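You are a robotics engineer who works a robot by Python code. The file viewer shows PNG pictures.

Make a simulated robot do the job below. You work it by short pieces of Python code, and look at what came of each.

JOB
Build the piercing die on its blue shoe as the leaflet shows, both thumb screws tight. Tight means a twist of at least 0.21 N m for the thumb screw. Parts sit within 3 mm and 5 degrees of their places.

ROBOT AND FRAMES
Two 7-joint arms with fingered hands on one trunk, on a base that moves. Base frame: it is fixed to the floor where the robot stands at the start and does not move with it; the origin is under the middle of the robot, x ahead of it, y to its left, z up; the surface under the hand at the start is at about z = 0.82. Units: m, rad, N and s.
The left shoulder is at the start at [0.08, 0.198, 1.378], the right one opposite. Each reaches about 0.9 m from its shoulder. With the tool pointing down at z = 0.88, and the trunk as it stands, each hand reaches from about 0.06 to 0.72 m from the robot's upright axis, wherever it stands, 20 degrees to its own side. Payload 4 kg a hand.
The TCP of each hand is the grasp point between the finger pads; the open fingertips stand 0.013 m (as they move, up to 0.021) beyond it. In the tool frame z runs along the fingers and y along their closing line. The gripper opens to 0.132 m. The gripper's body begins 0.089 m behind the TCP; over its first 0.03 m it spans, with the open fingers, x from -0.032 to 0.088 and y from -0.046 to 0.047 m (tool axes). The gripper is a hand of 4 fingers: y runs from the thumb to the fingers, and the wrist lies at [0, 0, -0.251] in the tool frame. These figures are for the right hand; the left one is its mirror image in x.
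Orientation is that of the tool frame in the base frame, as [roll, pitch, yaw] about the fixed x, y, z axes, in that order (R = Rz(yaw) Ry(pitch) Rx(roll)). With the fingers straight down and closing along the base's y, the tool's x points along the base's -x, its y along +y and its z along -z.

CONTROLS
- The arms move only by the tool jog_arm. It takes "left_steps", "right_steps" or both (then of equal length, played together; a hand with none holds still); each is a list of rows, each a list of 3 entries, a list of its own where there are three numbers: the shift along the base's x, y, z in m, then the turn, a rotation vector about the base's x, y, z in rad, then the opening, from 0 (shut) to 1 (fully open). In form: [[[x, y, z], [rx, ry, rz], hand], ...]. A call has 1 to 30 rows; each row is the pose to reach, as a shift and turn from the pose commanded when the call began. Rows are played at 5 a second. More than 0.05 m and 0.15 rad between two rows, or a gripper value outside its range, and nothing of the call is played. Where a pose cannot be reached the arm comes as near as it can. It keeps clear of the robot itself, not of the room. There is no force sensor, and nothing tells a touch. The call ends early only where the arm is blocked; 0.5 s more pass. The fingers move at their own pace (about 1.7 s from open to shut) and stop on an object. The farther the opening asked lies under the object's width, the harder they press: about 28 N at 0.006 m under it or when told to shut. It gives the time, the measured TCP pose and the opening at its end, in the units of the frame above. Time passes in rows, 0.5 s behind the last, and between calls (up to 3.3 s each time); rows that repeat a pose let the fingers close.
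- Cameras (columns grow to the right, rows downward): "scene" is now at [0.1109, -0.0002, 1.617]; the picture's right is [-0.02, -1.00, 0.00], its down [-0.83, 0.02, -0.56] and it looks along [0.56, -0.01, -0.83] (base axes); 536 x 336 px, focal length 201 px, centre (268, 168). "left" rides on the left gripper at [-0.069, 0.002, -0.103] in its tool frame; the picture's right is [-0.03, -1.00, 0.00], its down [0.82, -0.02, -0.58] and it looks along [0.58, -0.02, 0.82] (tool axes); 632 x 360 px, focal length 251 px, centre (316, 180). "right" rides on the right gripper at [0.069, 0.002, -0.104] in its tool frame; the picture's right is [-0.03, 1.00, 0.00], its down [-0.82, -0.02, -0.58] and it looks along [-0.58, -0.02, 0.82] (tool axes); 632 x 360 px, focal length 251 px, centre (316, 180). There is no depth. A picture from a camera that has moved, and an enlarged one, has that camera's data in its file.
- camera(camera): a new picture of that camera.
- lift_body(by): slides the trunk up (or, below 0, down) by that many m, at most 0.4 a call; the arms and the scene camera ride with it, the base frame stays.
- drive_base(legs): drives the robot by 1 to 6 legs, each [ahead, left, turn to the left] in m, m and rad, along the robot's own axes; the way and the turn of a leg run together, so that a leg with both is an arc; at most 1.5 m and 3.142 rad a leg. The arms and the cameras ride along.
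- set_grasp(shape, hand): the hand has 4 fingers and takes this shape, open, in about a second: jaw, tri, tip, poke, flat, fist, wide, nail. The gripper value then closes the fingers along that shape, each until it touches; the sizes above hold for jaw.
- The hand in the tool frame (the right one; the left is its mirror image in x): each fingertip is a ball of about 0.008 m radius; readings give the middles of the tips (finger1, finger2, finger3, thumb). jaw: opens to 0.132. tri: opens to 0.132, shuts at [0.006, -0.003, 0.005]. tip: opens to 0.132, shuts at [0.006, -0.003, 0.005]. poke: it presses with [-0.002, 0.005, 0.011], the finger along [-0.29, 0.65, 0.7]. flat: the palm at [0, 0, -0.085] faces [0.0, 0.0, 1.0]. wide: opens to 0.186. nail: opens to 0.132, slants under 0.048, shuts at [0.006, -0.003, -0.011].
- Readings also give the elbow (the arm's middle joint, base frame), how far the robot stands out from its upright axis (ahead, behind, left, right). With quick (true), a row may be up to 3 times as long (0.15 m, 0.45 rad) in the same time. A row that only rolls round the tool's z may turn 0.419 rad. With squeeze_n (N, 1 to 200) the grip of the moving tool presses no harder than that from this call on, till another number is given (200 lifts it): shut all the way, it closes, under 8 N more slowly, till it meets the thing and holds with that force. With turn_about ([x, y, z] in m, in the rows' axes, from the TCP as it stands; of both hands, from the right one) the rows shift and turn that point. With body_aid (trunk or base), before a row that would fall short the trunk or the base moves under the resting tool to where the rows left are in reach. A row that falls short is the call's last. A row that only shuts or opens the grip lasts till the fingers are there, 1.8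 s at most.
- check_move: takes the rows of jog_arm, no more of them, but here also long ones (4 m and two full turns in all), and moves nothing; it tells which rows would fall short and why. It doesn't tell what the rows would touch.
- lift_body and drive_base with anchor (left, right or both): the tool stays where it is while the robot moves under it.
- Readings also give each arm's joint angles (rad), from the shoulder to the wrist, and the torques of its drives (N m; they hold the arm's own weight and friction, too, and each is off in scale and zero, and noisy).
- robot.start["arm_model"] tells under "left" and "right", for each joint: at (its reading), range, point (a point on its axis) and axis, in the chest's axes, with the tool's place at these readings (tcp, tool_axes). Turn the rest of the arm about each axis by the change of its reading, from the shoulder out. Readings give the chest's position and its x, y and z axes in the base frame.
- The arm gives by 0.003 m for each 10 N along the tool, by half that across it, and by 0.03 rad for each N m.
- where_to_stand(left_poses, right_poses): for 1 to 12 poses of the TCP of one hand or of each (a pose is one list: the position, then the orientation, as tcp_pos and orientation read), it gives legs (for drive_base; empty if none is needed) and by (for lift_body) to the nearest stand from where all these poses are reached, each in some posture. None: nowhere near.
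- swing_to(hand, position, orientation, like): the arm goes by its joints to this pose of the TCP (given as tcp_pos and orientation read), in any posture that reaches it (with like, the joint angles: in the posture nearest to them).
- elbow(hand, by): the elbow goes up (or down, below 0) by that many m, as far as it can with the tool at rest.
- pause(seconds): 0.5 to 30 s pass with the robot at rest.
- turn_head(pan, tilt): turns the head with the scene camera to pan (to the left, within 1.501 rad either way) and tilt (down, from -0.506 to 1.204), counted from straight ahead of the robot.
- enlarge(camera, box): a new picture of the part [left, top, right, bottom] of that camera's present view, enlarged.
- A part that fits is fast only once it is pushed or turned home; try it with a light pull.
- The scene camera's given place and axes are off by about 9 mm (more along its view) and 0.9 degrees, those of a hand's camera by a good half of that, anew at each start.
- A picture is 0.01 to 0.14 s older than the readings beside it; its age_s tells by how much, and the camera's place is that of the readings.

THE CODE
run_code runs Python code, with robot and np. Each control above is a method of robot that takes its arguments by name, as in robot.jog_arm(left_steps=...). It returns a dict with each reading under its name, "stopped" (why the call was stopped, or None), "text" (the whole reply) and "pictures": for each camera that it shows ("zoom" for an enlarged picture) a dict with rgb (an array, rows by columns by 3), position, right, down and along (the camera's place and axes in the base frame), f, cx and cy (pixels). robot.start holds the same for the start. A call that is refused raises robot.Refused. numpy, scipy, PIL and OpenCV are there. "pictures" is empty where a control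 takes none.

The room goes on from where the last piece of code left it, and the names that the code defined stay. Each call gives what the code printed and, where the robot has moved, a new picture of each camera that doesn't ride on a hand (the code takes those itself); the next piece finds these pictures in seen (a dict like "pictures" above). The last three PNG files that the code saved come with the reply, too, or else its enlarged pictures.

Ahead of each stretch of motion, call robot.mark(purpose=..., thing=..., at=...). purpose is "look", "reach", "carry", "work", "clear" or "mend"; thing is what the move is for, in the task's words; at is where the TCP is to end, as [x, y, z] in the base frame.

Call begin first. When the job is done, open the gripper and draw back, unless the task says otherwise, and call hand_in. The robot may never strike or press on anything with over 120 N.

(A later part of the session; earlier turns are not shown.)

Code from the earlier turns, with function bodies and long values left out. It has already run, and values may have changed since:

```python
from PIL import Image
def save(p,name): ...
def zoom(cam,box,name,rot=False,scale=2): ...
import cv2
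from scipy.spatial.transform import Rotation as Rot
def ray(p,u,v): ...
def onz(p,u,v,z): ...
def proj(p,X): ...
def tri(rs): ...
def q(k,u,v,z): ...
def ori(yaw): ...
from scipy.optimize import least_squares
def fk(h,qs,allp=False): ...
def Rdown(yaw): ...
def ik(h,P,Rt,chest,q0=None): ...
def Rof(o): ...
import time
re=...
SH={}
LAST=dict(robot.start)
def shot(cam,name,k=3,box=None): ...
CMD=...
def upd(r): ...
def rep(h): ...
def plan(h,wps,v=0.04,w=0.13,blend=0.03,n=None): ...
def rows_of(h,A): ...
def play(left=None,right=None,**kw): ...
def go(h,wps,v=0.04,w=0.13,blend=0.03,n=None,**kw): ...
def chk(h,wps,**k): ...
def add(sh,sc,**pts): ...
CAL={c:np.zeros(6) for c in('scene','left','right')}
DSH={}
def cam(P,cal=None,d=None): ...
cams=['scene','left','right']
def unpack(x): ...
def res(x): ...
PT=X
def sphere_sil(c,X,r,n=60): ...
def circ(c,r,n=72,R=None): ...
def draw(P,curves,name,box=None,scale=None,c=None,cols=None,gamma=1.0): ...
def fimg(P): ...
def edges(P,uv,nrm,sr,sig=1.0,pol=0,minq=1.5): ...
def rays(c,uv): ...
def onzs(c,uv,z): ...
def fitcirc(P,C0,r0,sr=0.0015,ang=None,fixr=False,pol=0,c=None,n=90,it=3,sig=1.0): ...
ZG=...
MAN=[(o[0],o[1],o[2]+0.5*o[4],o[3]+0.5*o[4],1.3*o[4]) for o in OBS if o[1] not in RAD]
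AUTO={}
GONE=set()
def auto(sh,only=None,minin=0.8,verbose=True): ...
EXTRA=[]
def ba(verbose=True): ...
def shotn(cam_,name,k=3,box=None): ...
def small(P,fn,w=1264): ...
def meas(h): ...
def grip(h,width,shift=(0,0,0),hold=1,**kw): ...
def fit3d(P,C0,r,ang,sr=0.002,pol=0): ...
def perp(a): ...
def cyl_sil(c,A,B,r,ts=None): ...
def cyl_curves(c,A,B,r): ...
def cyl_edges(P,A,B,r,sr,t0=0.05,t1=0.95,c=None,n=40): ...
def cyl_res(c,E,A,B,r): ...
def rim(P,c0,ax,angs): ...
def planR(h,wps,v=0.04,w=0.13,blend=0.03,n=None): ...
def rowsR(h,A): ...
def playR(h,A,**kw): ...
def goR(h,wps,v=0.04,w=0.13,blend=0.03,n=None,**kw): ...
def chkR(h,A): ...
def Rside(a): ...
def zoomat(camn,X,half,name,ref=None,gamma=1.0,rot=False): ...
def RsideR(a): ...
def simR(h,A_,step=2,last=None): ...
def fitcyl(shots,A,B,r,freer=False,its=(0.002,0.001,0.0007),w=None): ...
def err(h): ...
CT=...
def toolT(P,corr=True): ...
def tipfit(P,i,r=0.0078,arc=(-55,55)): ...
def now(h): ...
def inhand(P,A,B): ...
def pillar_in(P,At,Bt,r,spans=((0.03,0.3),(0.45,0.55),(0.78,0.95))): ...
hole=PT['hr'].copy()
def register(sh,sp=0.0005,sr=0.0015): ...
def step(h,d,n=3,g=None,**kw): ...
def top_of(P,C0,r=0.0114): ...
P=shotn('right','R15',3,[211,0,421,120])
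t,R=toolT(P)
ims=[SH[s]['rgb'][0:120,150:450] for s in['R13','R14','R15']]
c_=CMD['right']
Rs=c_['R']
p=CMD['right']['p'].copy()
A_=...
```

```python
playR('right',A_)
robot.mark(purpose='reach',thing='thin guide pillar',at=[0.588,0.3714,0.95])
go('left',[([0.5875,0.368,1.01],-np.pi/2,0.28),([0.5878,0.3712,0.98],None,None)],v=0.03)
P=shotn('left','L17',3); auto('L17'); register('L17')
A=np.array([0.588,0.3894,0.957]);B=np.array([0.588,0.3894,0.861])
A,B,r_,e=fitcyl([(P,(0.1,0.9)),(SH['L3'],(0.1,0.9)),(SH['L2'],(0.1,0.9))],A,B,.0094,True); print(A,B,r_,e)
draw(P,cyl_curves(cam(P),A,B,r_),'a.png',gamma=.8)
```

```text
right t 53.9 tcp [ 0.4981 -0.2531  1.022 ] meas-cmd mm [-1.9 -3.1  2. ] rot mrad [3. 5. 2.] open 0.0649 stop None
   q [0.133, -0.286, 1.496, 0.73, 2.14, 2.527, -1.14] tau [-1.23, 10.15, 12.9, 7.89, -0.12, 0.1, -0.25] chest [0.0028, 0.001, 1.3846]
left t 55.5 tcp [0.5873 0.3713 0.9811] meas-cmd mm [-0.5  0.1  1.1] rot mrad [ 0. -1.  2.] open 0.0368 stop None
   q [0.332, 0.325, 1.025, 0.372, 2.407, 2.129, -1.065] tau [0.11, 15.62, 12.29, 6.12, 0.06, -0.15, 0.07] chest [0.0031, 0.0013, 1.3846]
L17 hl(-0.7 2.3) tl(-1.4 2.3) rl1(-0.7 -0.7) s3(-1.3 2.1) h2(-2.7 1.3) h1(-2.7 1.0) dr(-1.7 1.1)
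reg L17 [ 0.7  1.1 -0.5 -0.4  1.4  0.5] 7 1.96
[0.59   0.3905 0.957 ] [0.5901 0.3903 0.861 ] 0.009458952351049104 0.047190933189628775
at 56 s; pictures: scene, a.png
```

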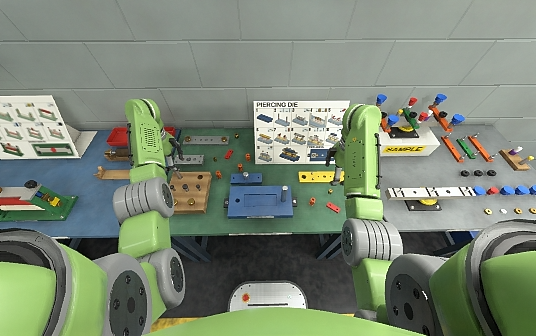

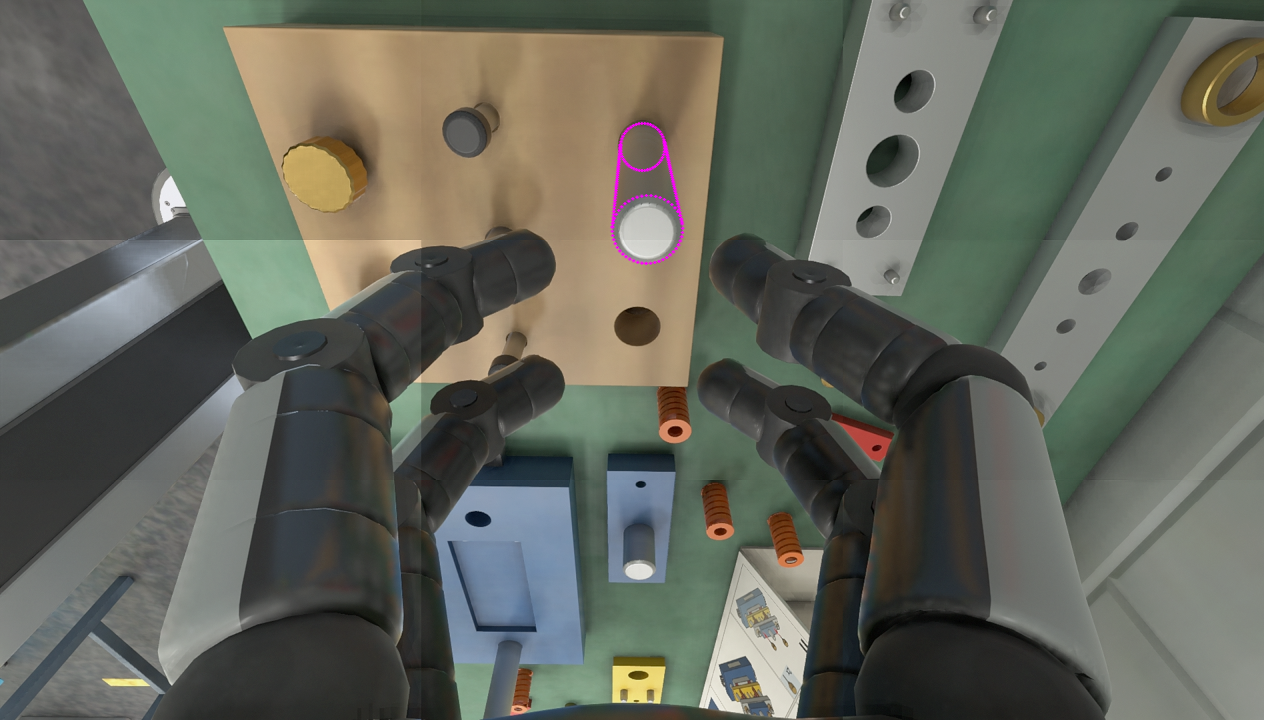

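```python
import inspect
PT['rl1']=np.array([0.7648,0.1845,0.8307]); AUTO.pop(('L17','rl1'),None)
for s_ in ['L11','L17','S1','S3','Zparts']: auto(s_,['rl1'])
_src_prior=[.0007]*3+[.0015]*3
def ba(verbose=True,keep=None):
    ob=MAN+list(AUTO.values()); G=lambda s:SH[s].get('grp',s)
    names=[n for n in sorted({o[1] for o in ob}) if len({G(o[0]) for o in ob if o[1]==n})>1]
    ob=[o for o in ob if o[1] in names]; grps=sorted({G(o[0]) for o in ob}); shs=sorted({o[0] for o in ob}); ni={n:i for i,n in enumerate(names)}
    by={s:(np.array([ni[o[1]] for o in ob if o[0]==s]),np.array([o[2:5] for o in ob if o[0]==s])) for s in shs}
    def unp(x): return dict(zip(cams,x[:18].reshape(3,6))),dict(zip(grps,x[18:18+6*len(grps)].reshape(-1,6))),x[18+6*len(grps):].reshape(-1,3)
    def res(x):
        C,Dd,X=unp(x); r=[]
        for s in shs:
            i,a=by[s]; r.append(((proj(cam(SH[s],C[SH[s]['cam']],Dd[G(s)]),X[i])-a[:,:2])/a[:,2:]).ravel())
        r+=[C['scene']/([.006,.006,.012]+[.01]*3),C['left']/([.003,.003,.006]+[.006]*3),C['right']/([.003,.003,.006]+[.006]*3)]+[Dd[g]/_src_prior for g in grps]
        for g in ZG:
            zs=np.array([X[ni[n],2] for n in g if n in ni])
            if len(zs)>1: r.append((zs-zs.mean())/.0001)
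        for e in EXTRA: r.append(e(C,{n:X[i] for n,i in ni.items()}))
        return np.concatenate(r)
    x0=np.r_[np.concatenate([CAL[c] for c in cams]),np.concatenate([DSH.get(g,np.zeros(6)) for g in grps]),np.concatenate([PT[n] for n in names])]
    s=least_squares(res,x0,loss='soft_l1',f_scale=2,x_scale=1e-3,max_nfev=15)
    C,Dd,X=unp(s.x); CAL.update(C); DSH.update(Dd); PT.update(dict(zip(names,X)))
    r=res(s.x); k=0; bad=[]
    for sh in shs:
        for i in by[sh][0]:
            if np.abs(r[k:k+2]).max()>2.5: bad.append((sh,names[i],np.round(r[k:k+2],1)))
            k+=2
    sd=np.sqrt(np.diag(np.linalg.inv(s.jac.T@s.jac)))
    if verbose:
        print('rms',r[:k].std(),'bad',bad)
        for j,c in enumerate(cams): print(c,np.round(C[c]*1e3,1),'+-',np.round(sd[6*j:6*j+6]*1e3,1))
        print({g:np.round(Dd[g]*1e3,1).tolist() for g in grps})
# fingertip ties
TIPO=[]
for sh in ['L1','L2','L3','L5','L11','L17','R3','R4']:
    Pq=SH[sh]; fs=[tipfit(Pq,i) for i in range(4)]
    if all(fs):
        TIPO.append((Pq['cam'],np.array([(f[4]-[Pq['cx'],Pq['cy']])/Pq['f'] for f in fs]),np.abs(Pq['tips'][:,1]).mean()))
def tipres(C,X):
    r=[]
    for h,uv,y in TIPO:
        ct,cR=CT[h]; M=cR@Rot.from_rotvec(C[h][3:]).as_matrix(); o=ct+cR@C[h][:3]; d=np.c_[uv,np.ones(4)]@M.T; W=o+d*((0.005-o[2])/d[:,2])[:,None]
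        r+=[W[:,0].mean()/0.0006,W[:,1].mean()/0.0005]
    return np.array(r)
EXTRA.append(tipres)
t0=time.time(); ba(); print(time.time()-t0); print(tipres(CAL,None).reshape(-1,2)*[.6,.5])
for n in ['hr','hl','dr','hc','s3','tl']: print(n,PT[n])
A,B,r_,e=fitcyl([(P,(0.1,0.9)),(SH['L3'],(0.1,0.9)),(SH['L2'],(0.1,0.9))],A,B,.0094,True); print(A,B,r_,e); print(toolT(P)[0],toolT(P,False)[0])
```

```text
L11 rl1(-0.5 -0.4)
L17 rl1(-0.7 -0.2)
S1 
S3 
Zparts rl1(-0.5 -0.3)
rms 0.2558260435585615 bad []
scene [ -4.1   3.7 -19.9  11.    1.2  -3.5] +- [1.  0.9 1.2 1.2 1.2 1.2]
left [ 1.   1.1 -2.7 -3.1 -7.   5.2] +- [0.2 0.2 0.5 0.7 0.9 1. ]
right [ 0.9 -0.2  7.1  5.2 -0.4  5.3] +- [0.4 0.3 0.7 1.  1.2 1.3]
{'L1': [-0.3, -0.1, 0.2, 0.1, -0.3, -0.1], 'L10': [0.2, -0.4, 0.5, 0.1, -0.3, 0.1], 'L11': [-0.2, -1.1, -0.1, 0.3, 1.2, -0.4], 'L12': [-0.5, 0.4, 0.1, -0.2, -1.2, 0.2], 'L15': [-0.4, 0.5, -0.0, 0.0, -1.4, 0.2], 'L16': [-0.4, 0.5, -0.0, 0.1, -1.0, 0.4], 'L17': [0.6, 0.6, -0.5, -1.2, 1.5, 0.0], 'L2': [-0.1, 0.3, 0.1, -0.4, -0.1, 1.1], 'L3': [0.4, -0.0, -0.2, 0.6, 0.9, -1.1], 'R0': [0.2, 1.0, -0.5, 0.3, 0.3, 0.9], 'R1': [-0.1, 0.2, -0.2, -0.2, -0.2, 0.0], 'R2': [0.0, -0.8, 1.1, 0.1, 0.3, -0.7], 'R3': [-0.5, -0.0, -0.2, -0.0, -0.7, 0.0], 'S0': [-0.1, 0.0, -0.1, -0.0, 0.2, 0.1], 'S1': [-0.0, 0.0, -0.0, 0.1, -0.0, -0.1], 'S2': [-0.0, 0.0, 0.0, 0.1, 0.0, -0.0], 'S3': [0.1, -0.0, 0.0, 0.0, -0.1, -0.0]}
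17.15643286705017
[[ 0.0587 -0.1116]
 [-0.0032  0.1345]
 [-0.0399  0.0893]
 [ 0.2857  0.117 ]
 [-0.0095 -0.1007]
 [ 0.1779  0.1887]
 [-0.1123 -0.1762]
 [-0.013  -0.0518]]
hr [ 0.4758 -0.0717  0.8507]
hl [0.4756 0.1241 0.8506]
dr [0.7068 0.3535 0.8426]
hc [0.8432 0.3194 0.8348]
s3 [0.6155 0.2241 0.8588]
tl [0.5965 0.1514 0.8387]
[0.5901 0.3907 0.957 ] [0.5902 0.3906 0.861 ] 0.009447599006513756 0.0403131293816323
[0.5865 0.3706 0.9806] [0.5857 0.3709 0.9798]
at 56 s; pictures: none, as the robot has not moved
```

```python
PS_A,PS_B=A.copy(),B.copy()
t,R=toolT(P); d=np.array([0.5901,0.3727,0.950])-t
go('left',[(CMD['left']['p']+d,None,0.22)],v=0.012)
P=shotn('left','L18',3); auto('L18'); register('L18',.0007)
A1,B1,r_,e=fitcyl([(P,(0.3,0.9))],PS_A,PS_B,.00945); t,R=toolT(P); print(t,inhand(P,PS_A,PS_B),inhand(P,A1,B1))
draw(P,cyl_curves(cam(P),PS_A,PS_B,r_),'a.png',[700,200,1200,650],gamma=.8)
```

```text
left t 57.0 tcp [0.5905 0.3738 0.9505] meas-cmd mm [-0.9  0.5  1.1] rot mrad [ 1. -3. -0.] open 0.0291 stop None
   q [0.332, 0.361, 0.911, 0.387, 2.461, 2.033, -1.011] tau [-0.39, 15.81, 11.74, 6.11, 0.08, -0.16, 0.05] chest [0.0032, 0.0014, 1.3846]
L18 tl(-0.1 -1.8) s2(0.1 -1.9) s3(0.1 -1.5) bl(0.3 -1.4) hc(0.6 -1.3) h2(0.6 -1.2) h3(0.6 -1.3) h1(0.5 -1.1) h4(0.5 -1.4) dr(0.3 -1.2)
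reg L18 [-0.1 -0.8 -0.1  0.8  0.4 -0.4] 10 0.12
[0.5915 0.3725 0.9505] (array([-0.0182,  0.0014, -0.0064]), array([-0.018 ,  0.0013,  0.0896])) (array([-0.0178,  0.0014, -0.0064]), array([-0.0181,  0.0015,  0.0896]))
at 57 s; pictures: scene, a.png
```

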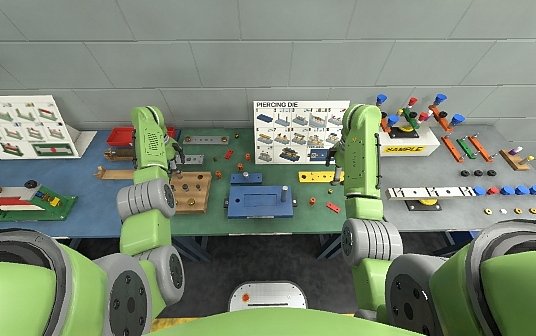

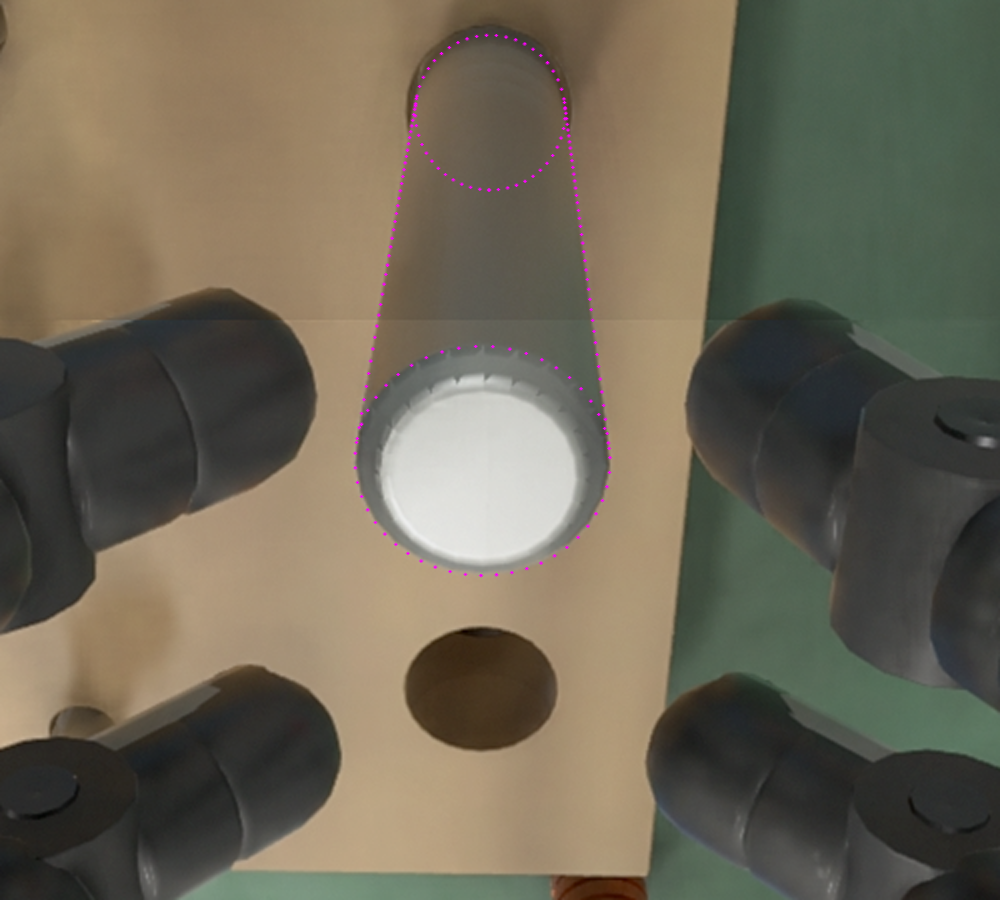

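```python
c_=CMD['left']; p=c_['p']+[-0.0012,0,-0.003]
playR('left',[(p,c_['R'],c_['g'])]+[(p,c_['R'],0.0)]*5,squeeze_n=18); print(LAST['left_fingertips'])
def crop(P,box,s=2,g=.65):
    im=cv2.resize(P['rgb'][box[1]:box[3],box[0]:box[2]],None,fx=s,fy=s,interpolation=cv2.INTER_CUBIC); return (255*(im/255)**g).astype(np.uint8)
P1=shotn('left','L19',3,[211,60,421,240])
playR('left',[(p+[-.0005,0,d],c_['R'],0.0) for d in(.003,.008,.013,.018,.02)]); print(LAST['left_fingertips'])
P2=shotn('left','L20',3,[211,60,421,240])
def topfit(P,r,Xt):
    """in-hand place of an upright cylinder's top rim from its outline (tool frame)"""
    t,R=toolT(P); c=cam(P); X=t+R@Xt; v=c['position']-X; a=np.degrees(np.arctan2(v[1],v[0]))
    for sr in(.002,.001):
        f=fitcirc(P,X,r,sr,ang=[a+80,a+280],n=120); X=c['position']+(f['C']-c['position'])*r/f['r']
    return R.T@(X-t),f['inl'],proj(c,X),f['r']
for Pq in(P1,P2): print(topfit(Pq,.00945,np.array([-.018,0,-.0095])))
Image.fromarray(np.hstack([crop(Pq,[170,20,470,440]) for Pq in(P1,P2)])).save('a.png')
```

```text
left t 59.7 tcp [0.5905 0.3741 0.9459] meas-cmd mm [ 0.3  0.8 -0.5] rot mrad [ 1. -1. -0.] open 0.0096 stop None
   q [0.332, 0.349, 0.915, 0.393, 2.463, 2.03, -1.011] tau [0.23, 16.93, 13.15, 6.8, 0.03, -0.05, 0.02] chest [0.0045, 0.0013, 1.3855]
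[[-0.0172, 0.0144, 0.0051], [0.018, 0.0046, 0.005], [0.0171, -0.0051, 0.0055], [-0.0183, -0.0151, 0.0055]]
left t 61.0 tcp [0.5902 0.373  0.9673] meas-cmd mm [ 0.5 -0.3  0.9] rot mrad [-0. -3. -0.] open 0.0083 stop None
   q [0.333, 0.347, 0.969, 0.384, 2.431, 2.091, -1.045] tau [0.08, 17.24, 13.17, 6.64, -0.07, -0.05, 0.02] chest [0.0046, 0.0014, 1.3856]
[[-0.0177, 0.0135, 0.0049], [0.0178, 0.0038, 0.0036], [0.018, -0.0055, 0.0035], [-0.0185, -0.0139, 0.0047]]
(array([-0.0116, -0.0013,  0.0013]), np.float64(0.4431818181818182), array([324.633 , 268.3121]), np.float64(0.009287575247180246))
(array([-0.0168,  0.0002, -0.0084]), np.float64(0.7954545454545454), array([316.2785, 268.4665]), np.float64(0.009448079544900964))
at 61 s; pictures: scene, a.png
```

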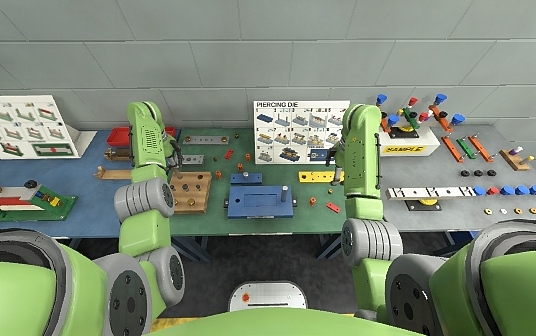

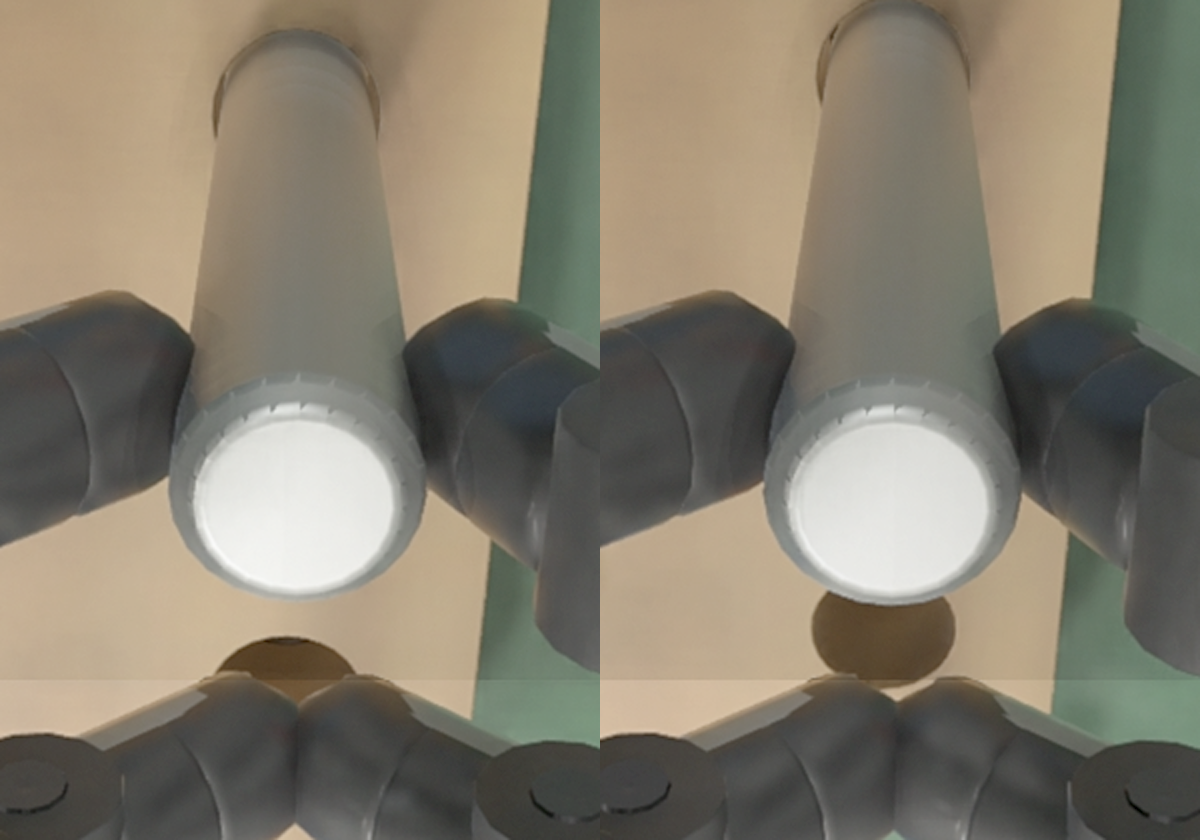

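```python
r=robot.pause(seconds=2.0); upd(r); rep('left'); print(LAST['left_fingertips'])
P3=shotn('left','L21',3,[211,60,421,240])
def white(P):
    g=P['rgb'][200:340,240:400].astype(float).mean(2); m=(g>0.5*(np.percentile(g,95)+110)).astype(np.uint8)
    n,l,st,ce=cv2.connectedComponentsWithStats(m); i=1+st[1:,4].argmax(); return ce[i]+[240,200],np.sqrt(st[i,4]/np.pi)
for Pq in(P1,P2,P3): print(white(Pq))
Image.fromarray(np.hstack([crop(Pq,[170,20,470,440]) for Pq in(P2,P3)])).save('a.png')
```

```text
left t 63.0 tcp [0.5901 0.3729 0.967 ] meas-cmd mm [ 0.4 -0.4  0.6] rot mrad [-0. -3. -0.] open 0.0083 stop None
   q [0.333, 0.347, 0.967, 0.382, 2.431, 2.091, -1.044] tau [0.29, 17.63, 13.36, 6.75, -0.05, -0.07, 0.03] chest [0.0046, 0.0013, 1.3856]
[[-0.0177, 0.0135, 0.0049], [0.0178, 0.0038, 0.0036], [0.018, -0.0055, 0.0035], [-0.0185, -0.0139, 0.0047]]
(array([316.9791, 272.8873]), np.float64(46.321991999102686))
(array([314.5732, 274.132 ]), np.float64(46.12228278572379))
(array([314.1157, 273.1123]), np.float64(46.800537676726144))
at 63 s; pictures: scene, a.png
```

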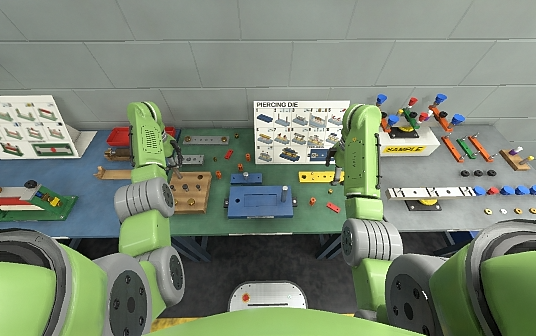

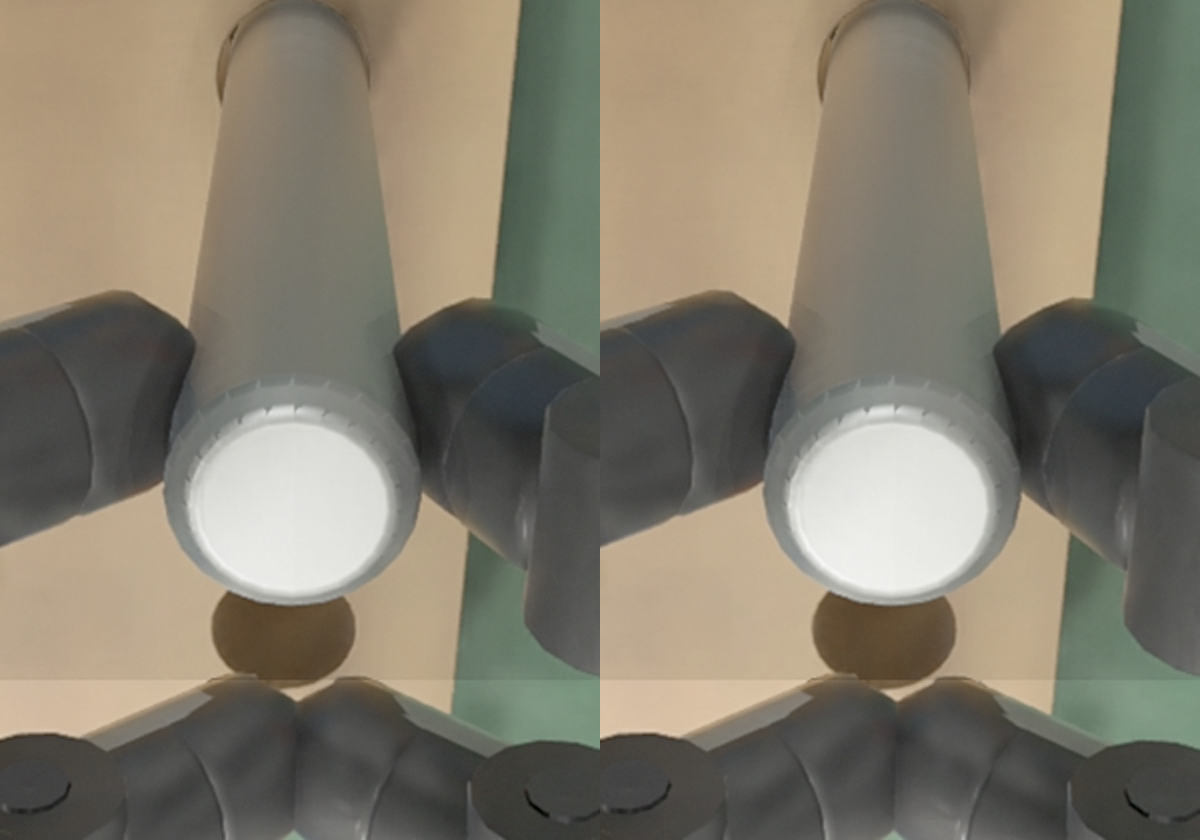

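```python
robot.mark(purpose='carry',thing='thin guide pillar',at=[0.4756,0.106,0.945])
p=CMD['left']['p'].copy()
go('left',[([p[0],p[1],1.006],None,None),([p[0]-0.004,0.30,1.006],None,None)],v=0.018,blend=0.012); print(LAST['left_fingertips'])
P4=shotn('left','L22',3,[211,0,421,240]); small(P4,'a.png',632)
```

```text
left t 65.1 tcp [0.5859 0.3006 1.0085] meas-cmd mm [0.2 0.6 2.5] rot mrad [ 1. -3. -0.] open 0.0082 stop None
   q [0.201, 0.215, 1.169, 0.424, 2.321, 2.267, -1.019] tau [0.71, 16.69, 13.07, 6.39, 0.03, -0.06, 0.0] chest [0.0044, 0.0009, 1.3856]
[[-0.0177, 0.0135, 0.0049], [0.0178, 0.0038, 0.0036], [0.018, -0.0055, 0.0035], [-0.0185, -0.0139, 0.0047]]
at 65 s; pictures: scene, a.png
```

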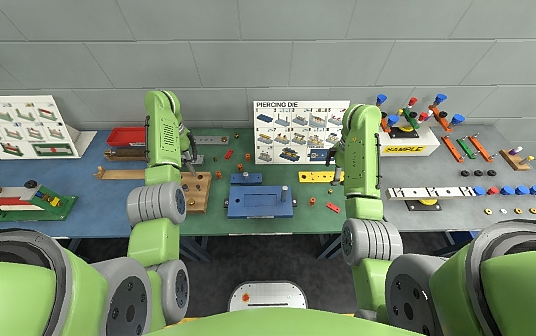

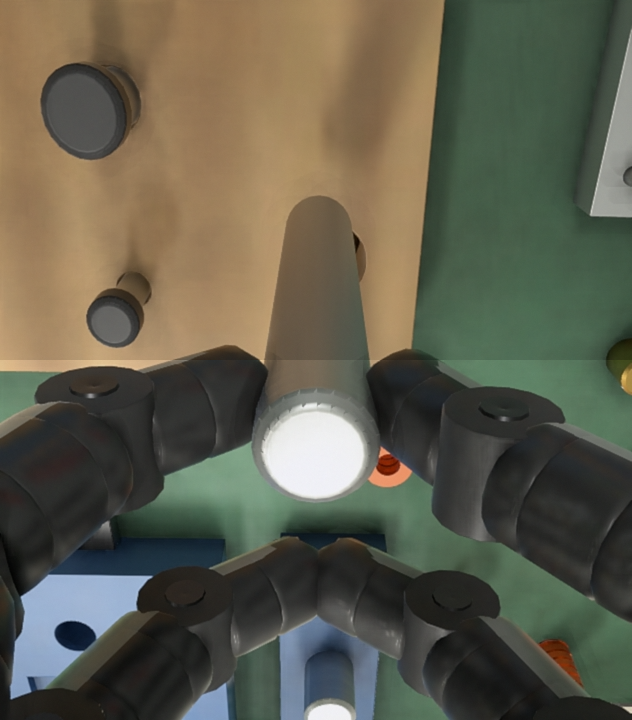

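```python
hl=PT['hl'].copy()
go('left',[([0.57,0.2,1.006],None,None),([hl[0],hl[1]-0.018,1.0],None,None),([hl[0],hl[1]-0.018,0.985],None,None)],v=0.022,blend=0.03); print(LAST['left_fingertips'])
GONE|={'PS','hr'}
P=shotn('left','L23',3); auto('L23'); register('L23',.0007); t,R=toolT(P)
P2=shotn('right','R16',6,[210,180,421,360]); auto('R16'); register('R16',.0007)
A,B,r_,e=fitcyl([(P,(0.25,0.95)),(P2,(0.5,0.95))],t+R@[-.018,0,-.0105],t+R@[-.018,0,.1175],.00945); print(t,A,B,e,hl)
draw(P,cyl_curves(cam(P),A,B,r_)+[circ(hl,.0097)],'a.png',[700,100,1200,600],gamma=.7)
draw(P2,cyl_curves(cam(P2),A,B,r_)+[circ(hl,.0097)],'b.png',gamma=.7)
```

```text
left t 68.7 tcp [0.4768 0.1053 0.9877] meas-cmd mm [ 1.2 -0.8  2.7] rot mrad [-0. -3. -0.] open 0.0082 stop None
   q [-0.229, -0.377, 1.443, 0.822, 2.22, 2.414, -0.691] tau [0.49, 10.01, 12.86, 6.44, 0.02, -0.09, 0.02] chest [0.0037, 0.0, 1.385]
[[-0.0177, 0.0135, 0.0049], [0.0178, 0.0038, 0.0036], [0.018, -0.0055, 0.0035], [-0.0185, -0.0139, 0.0047]]
L23 tl(-0.3 -0.2) yc(-0.5 1.3) ys2(-0.5 1.5) s1(-0.7 -0.0) s2(-0.5 -0.2)
reg L23 [ 0.  -0.1 -0.7 -0.7  0.2  0.1] 5 0.15
R16 hl(0.5 2.6) tr(0.4 2.0) s2(0.8 2.2)
reg R16 [ 0.1 -0.8 -0.4  1.3  0.2 -1. ] 3 0.48
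[0.4766 0.1051 0.9877] [0.4762 0.122  0.9982] [0.4774 0.1225 0.8702] 0.060494403829330565 [0.4756 0.1241 0.8506]
at 69 s; pictures: scene, a.png, b.png
```

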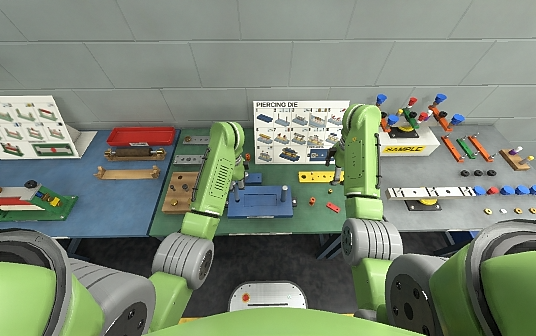

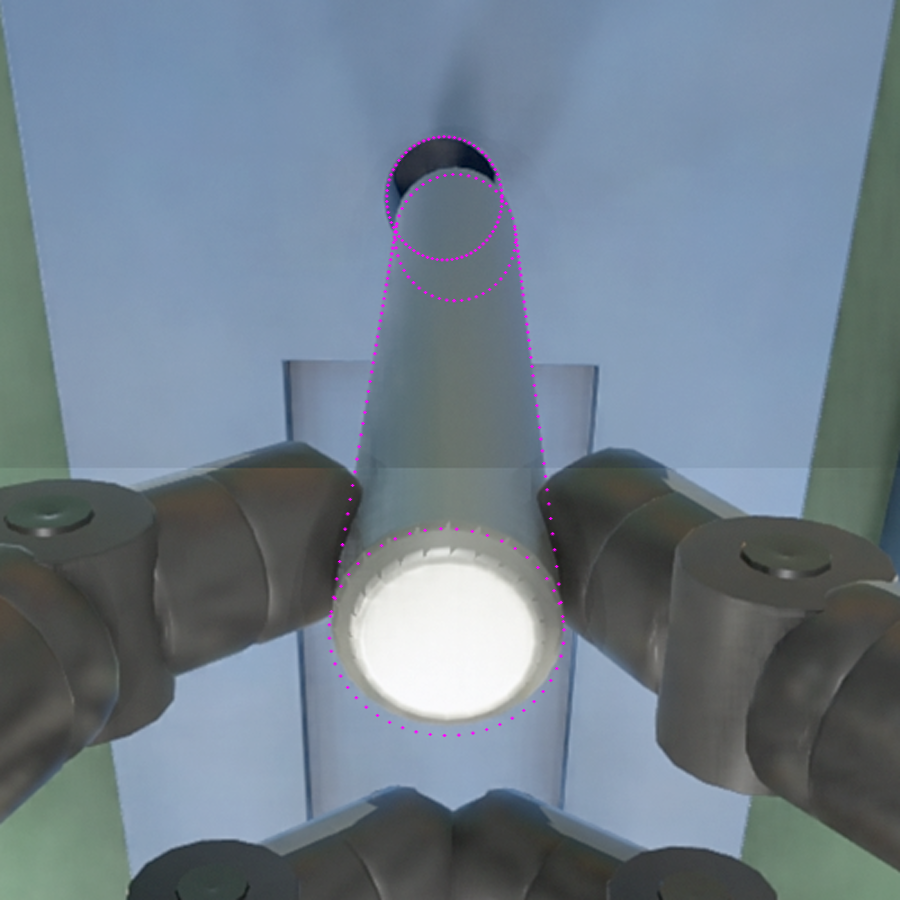

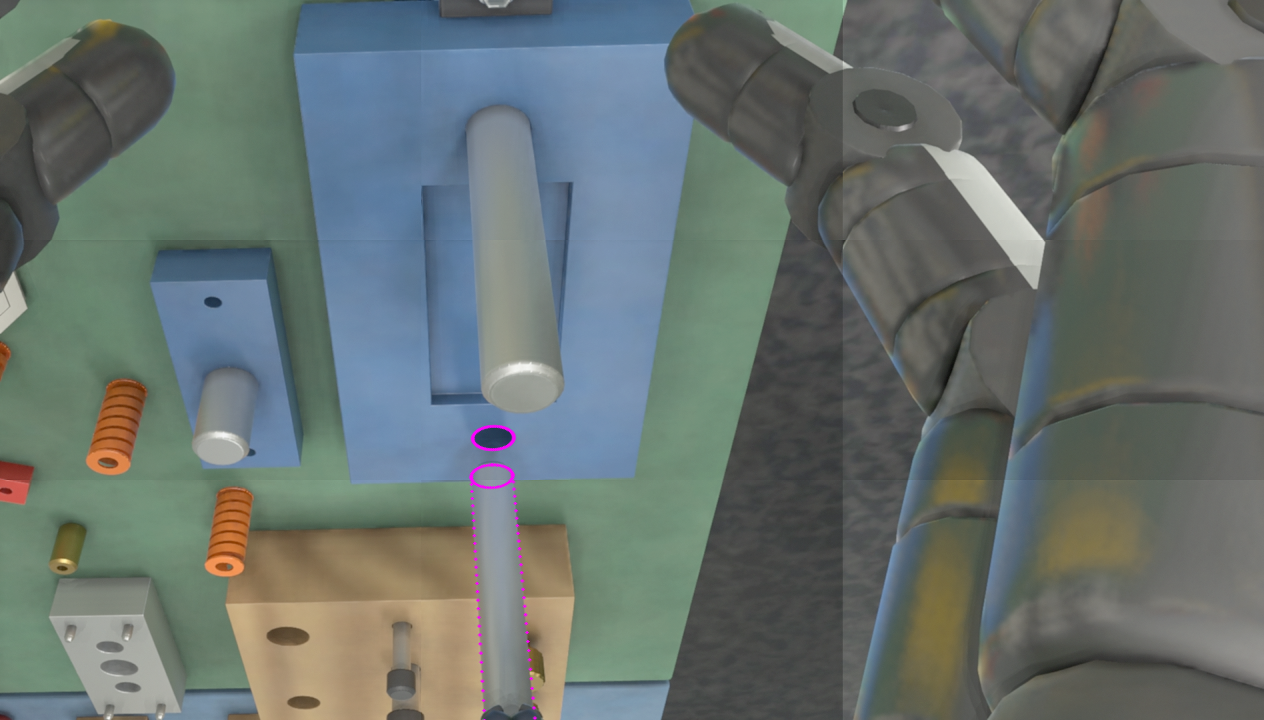

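```python
def near(P,X,half=70):
    v=cam(P)['position']-X; a=np.degrees(np.arctan2(v[1],v[0])); return [a-half,a+half]
def fh_(P,X,r,half=70,sr=.002,far=False,**k):
    an=np.array(near(P,X,half))+(180 if far else 0); return fitcirc(P,X,r,sr,ang=an,fixr=True,**k)
ff=fh_(P,B+[0,.001,0],.00945); fh=fh_(P,hl,.0097,60); print(ff['C'],ff['inl'],fh['C'],fh['inl']); d=fh['C']-ff['C']; print(d)
Bt=inhand(P,ff['C'],ff['C'])[0]
step('left',[d[0],d[1],-0.013],3)
P=shotn('left','L24',6,[264,40,368,160]); t,R=toolT(P)
ff=fh_(P,t+R@Bt,.00945); fh=fh_(P,hl,.0097,50,sr=.0008); print(t,ff['C'],ff['inl'],fh['C'],fh['inl'])
draw(P,[ff['E'],fh['E']],'a.png',gamma=.6)
zoomat('right',hl+[0,0,.005],15,'b.png',gamma=.7)
```

```text
[0.4772 0.1234 0.8702] 0.9130434782608695 [0.4754 0.1239 0.8506] 0.825
[-0.0018  0.0005 -0.0196]
left t 69.6 tcp [0.4743 0.1056 0.9735] meas-cmd mm [ 0.5 -1.   1.5] rot mrad [-0. -1. -0.] open 0.0082 stop None
   q [-0.229, -0.382, 1.403, 0.848, 2.248, 2.377, -0.665] tau [0.41, 9.57, 13.02, 6.9, 0.02, -0.15, 0.08] chest [0.0037, 0.0, 1.385]
[0.4754 0.1058 0.9745] [0.4757 0.1239 0.857 ] 0.9347826086956522 [0.4768 0.1238 0.8506] 0.7575757575757576
at 70 s; pictures: scene, a.png, b.png
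```

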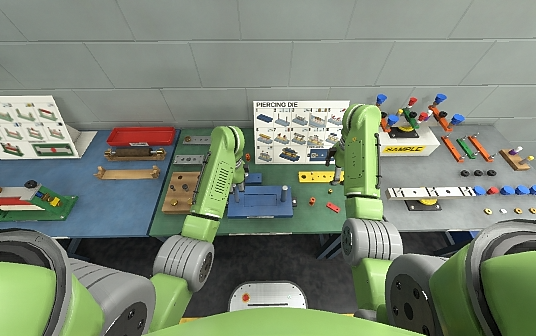

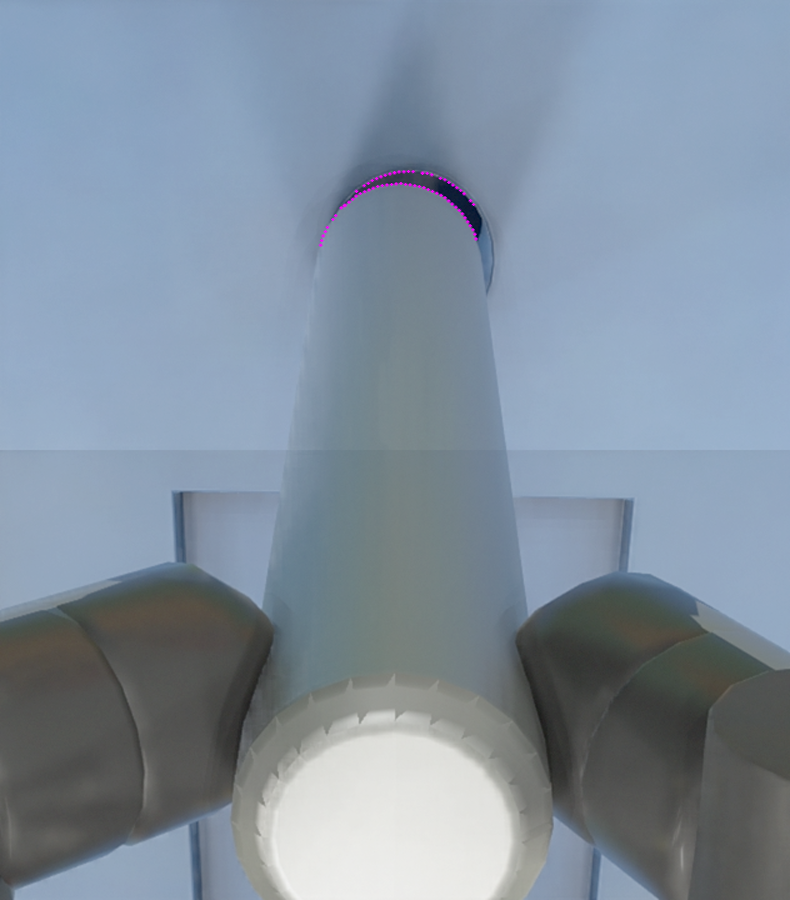

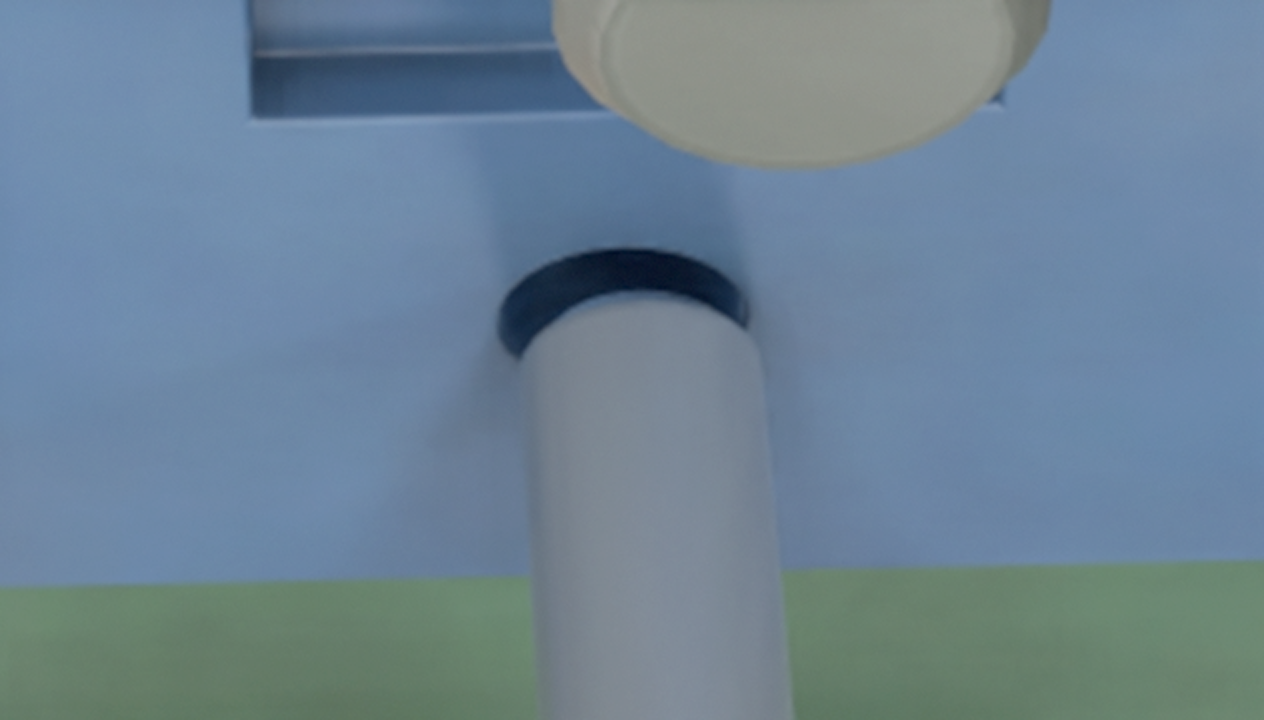

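```python
c_=CMD['left'];p=c_['p']
playR('left',[(p+d,c_['R'],0) for d in np.array([[.001,0,-.002],[.001,0,-.006],[.0011,0,-.011],[.0014,0,-.018],[.0017,0,-.025],[.0018,0,-.030],[.0018,0,-.033]])]); print(LAST['left_fingertips'])
P=shotn('left','L25',3,[211,0,421,240]); small(P,'a.png',632)
P2=shotn('right','R17',6,[264,240,368,360]); small(P2,'b.png',632)
```

```text
left t 71.3 tcp [0.4758 0.1072 0.9447] meas-cmd mm [0.2 0.6 5.7] rot mrad [ 2. -4. -1.] open 0.0083 stop None
   q [-0.227, -0.353, 1.297, 0.873, 2.311, 2.281, -0.6] tau [-0.37, 8.11, 9.85, 4.72, 0.07, -0.18, 0.07] chest [0.0022, -0.0003, 1.3843]
[[-0.0177, 0.0135, 0.0049], [0.0178, 0.0038, 0.0036], [0.018, -0.0055, 0.0035], [-0.0185, -0.0139, 0.0047]]
at 71 s; pictures: scene, a.png, b.png
```

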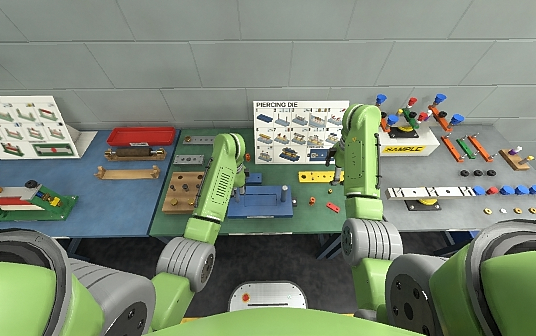

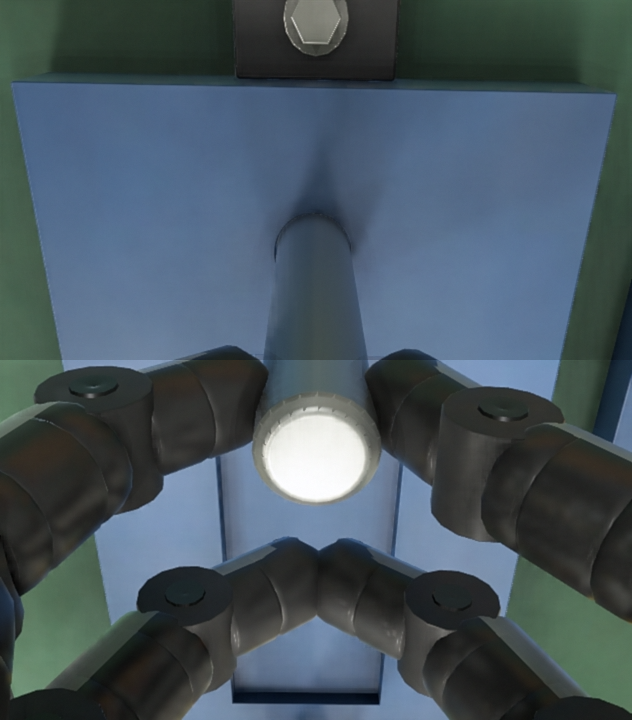

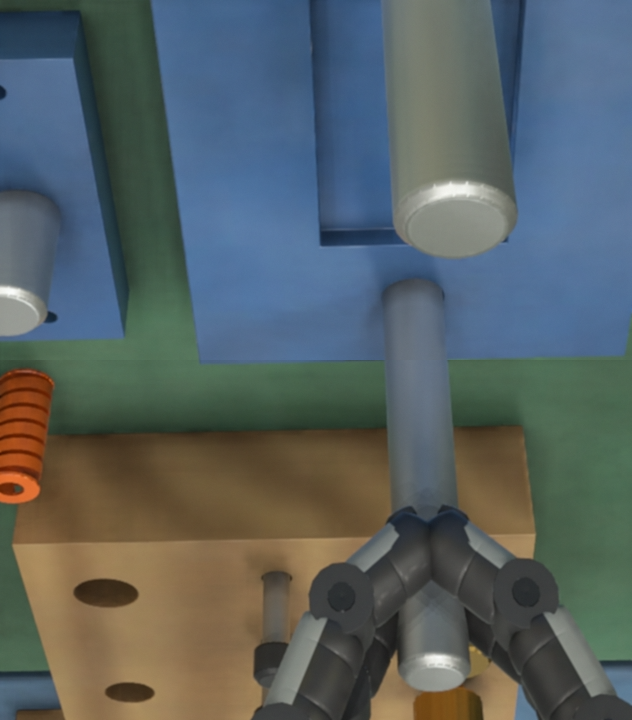

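```python
robot.mark(purpose='clear',thing='thin guide pillar',at=[0.49,0.115,1.01])
c_=CMD['left'];p=c_['p'].copy()
playR('left',[(p+[0,0,.003],c_['R'],0),(p+[0,0,.003],c_['R'],0.32)]+[(p+d,c_['R'],g) for d,g in zip(np.array([[0,0,.012],[0,0,.032],[.004,.003,.055],[.015,.009,.07]]),[.36,.42,.48,.54])])
GONE.add('hl')
P=shotn('left','L26',3); auto('L26'); register('L26',.0007); small(P,'a.png')
for z in [0.835,0.96]:
  print('z',z)
  for x in [0.38,0.34,0.30,0.26]:
    line=''
    for y in [-0.20,-0.22,-0.24,-0.26,-0.29]:
        c_=CMD['right']; rows=rowsR('right',[(np.array([0.45,y,z+0.03]),c_['R'],.5),(np.array([x,y,z]),c_['R'],.5)])
        t=robot.check_move(right_steps=rows)['text'].split('\n')[0]; m=re.search(r'row (\d): (.*?); short by ([\d.]+) m',t)
        line+=(' %s:%s'%(m.group(2)[-4:],m.group(3)) if m else '     ok    ')
    print(x,line)
```

```text
left t 74.0 tcp [0.4902 0.1161 1.011 ] meas-cmd mm [-0.4  0.5  2. ] rot mrad [ 0. -0.  1.] open 0.0705 stop None
   q [-0.195, -0.318, 1.482, 0.756, 2.171, 2.478, -0.773] tau [-0.21, 9.08, 12.03, 6.11, -0.07, -0.04, 0.06] chest [0.004, -0.0, 1.3839]
L26 tl(-0.2 -0.5) yb(-0.7 -0.5) yc(-0.8 -0.2) ys1(-0.7 -0.3) rl1(0.1 -0.5) s1(-0.2 -0.6) s2(-0.2 -0.6)
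reg L26 [ 0.4 -0.6 -0.1 -0.7  0.2 -0.9] 7 0.22
z 0.835
0.38      ok         ok         ok         ok         ok    
0.34      ok         ok         ok         ok         ok    
0.3      ok         ok     body:0.009     ok         ok    
0.26      ok     body:0.035 body:0.059 body:0.032 body:0.034
z 0.96
0.38      ok         ok     body:0.009     ok         ok    
0.34      ok         ok     body:0.055 body:0.054 body:0.029
0.3      ok     body:0.043 body:0.102 body:0.093 body:0.073
0.26      ok     body:0.075 body:0.142 body:0.142 body:0.12
at 74 s; pictures: scene, a.png
```

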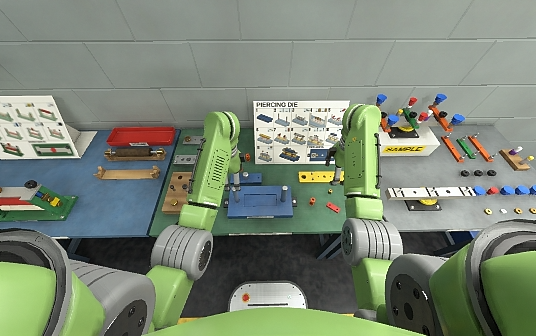

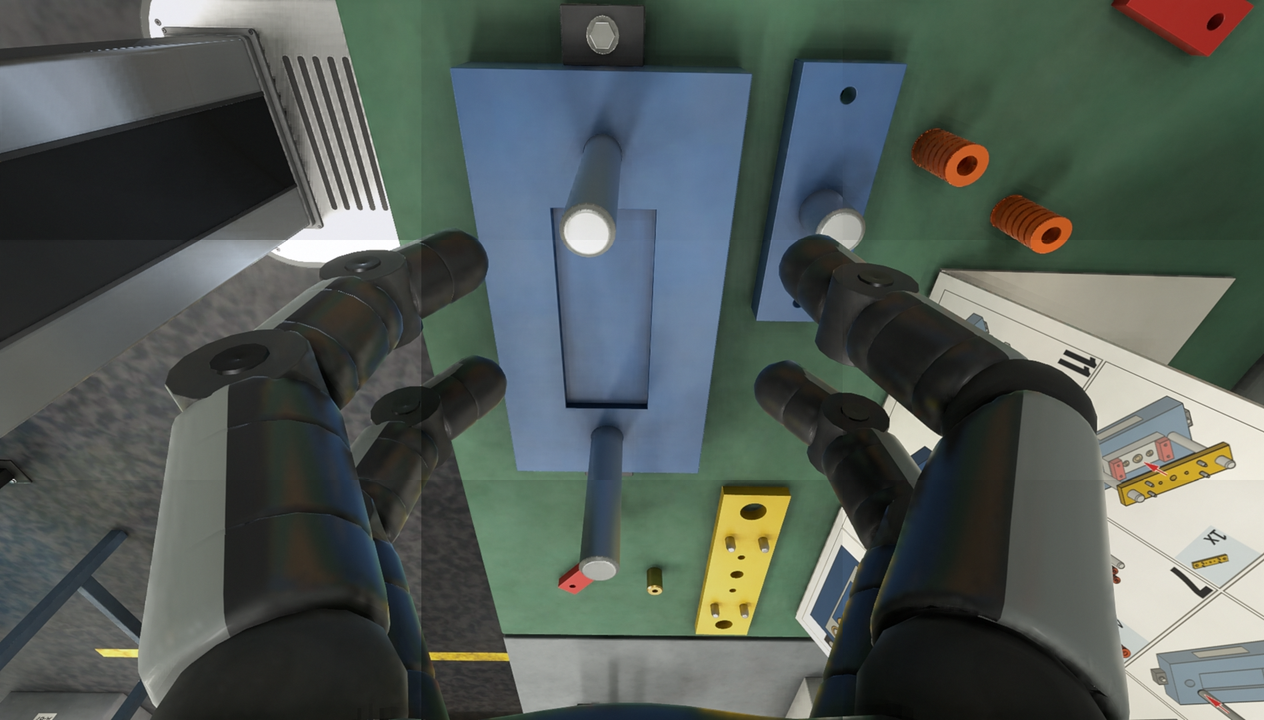

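```python
robot.mark(purpose='reach',thing='die plate',at=[0.707,0.3825,0.84])
go('left',[([0.48,0.30,1.01],None,0.6),([0.425,0.49,1.0],-np.pi/2+0.3,0.62)])
before={h:(np.array(LAST[h+'_tcp_pos']),Rof(LAST[h+'_orientation'])) for h in CMD}; b0=np.array(LAST['robot x, y, heading'])
th=-0.3
# arc leg that ends at (0.18,0) with heading -0.3
M=np.array([[np.sin(th),-(1-np.cos(th))],[1-np.cos(th),np.sin(th)]])/th; leg=np.linalg.solve(M,[0.18,0.0]); print(leg)
r=robot.drive_base(legs=[[float(leg[0]),float(leg[1]),th]],anchor='right'); upd(r); print(r['text'])
```

```text
left t 77.4 tcp [0.4266 0.4896 1.0001] meas-cmd mm [ 1.6 -0.4  0.1] rot mrad [-1. -1. -3.] open 0.0808 stop None
   q [0.705, -0.133, 1.381, 0.639, 2.227, 2.41, -1.325] tau [0.01, 11.19, 12.01, 6.1, -0.03, -0.06, 0.05] chest [0.0027, 0.0007, 1.3795]
[0.1786 0.027 ]
time: 81.5
left_tcp_pos: [0.7269, 0.3429, 1.0013]
left_orientation: [3.141, -0.001, -1.57]
left_opening: 0.0808
left_shape: tri
left_fingertips: [[-0.0181, 0.0476, 0.0065], [0.0184, 0.0489, 0.0052], [0.0177, -0.0477, 0.0053], [-0.018, -0.0483, 0.0048]]
left_joint angles: [0.703, -0.131, 1.379, 0.637, 2.225, 2.41, -1.325]
left_joint torques: [0.37, 11.39, 11.84, 5.94, 0.04, -0.04, 0.05]
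left_elbow: [0.4466, 0.223, 1.1903]
right_tcp_pos: [0.4961, -0.2508, 1.0225]
right_orientation: [3.14, -0.002, -1.571]
right_opening: 0.0649
right_shape: jaw
right_fingertips: [[0.0184, 0.0414, 0.005], [-0.0187, 0.0402, 0.0056], [-0.0183, -0.0411, 0.0054], [0.0187, -0.04, 0.0054]]
right_joint angles: [-0.169, -0.918, 1.679, 1.239, 2.028, 2.658, -1.239]
right_joint torques: [-1.18, 4.15, 12.11, 6.94, -0.14, 0.16, -0.28]
right_elbow: [0.2035, -0.2124, 1.1813]
trunk travel left (down, up): [-0.788, 0.052]
robot x, y, heading: [0.1762, 0.0009, -0.295]
stands out: [0.504, 0.275, 0.582, 0.281]
chest position: [0.1802, 0.0006, 1.3777]
chest axes: [[0.9562, -0.2926, -0.0021], [0.2926, 0.9562, -0.0006], [0.0022, 0.0, 1.0]]
head pan, tilt: [-0.021, 0.974]
at 81 s; pictures: scene
```

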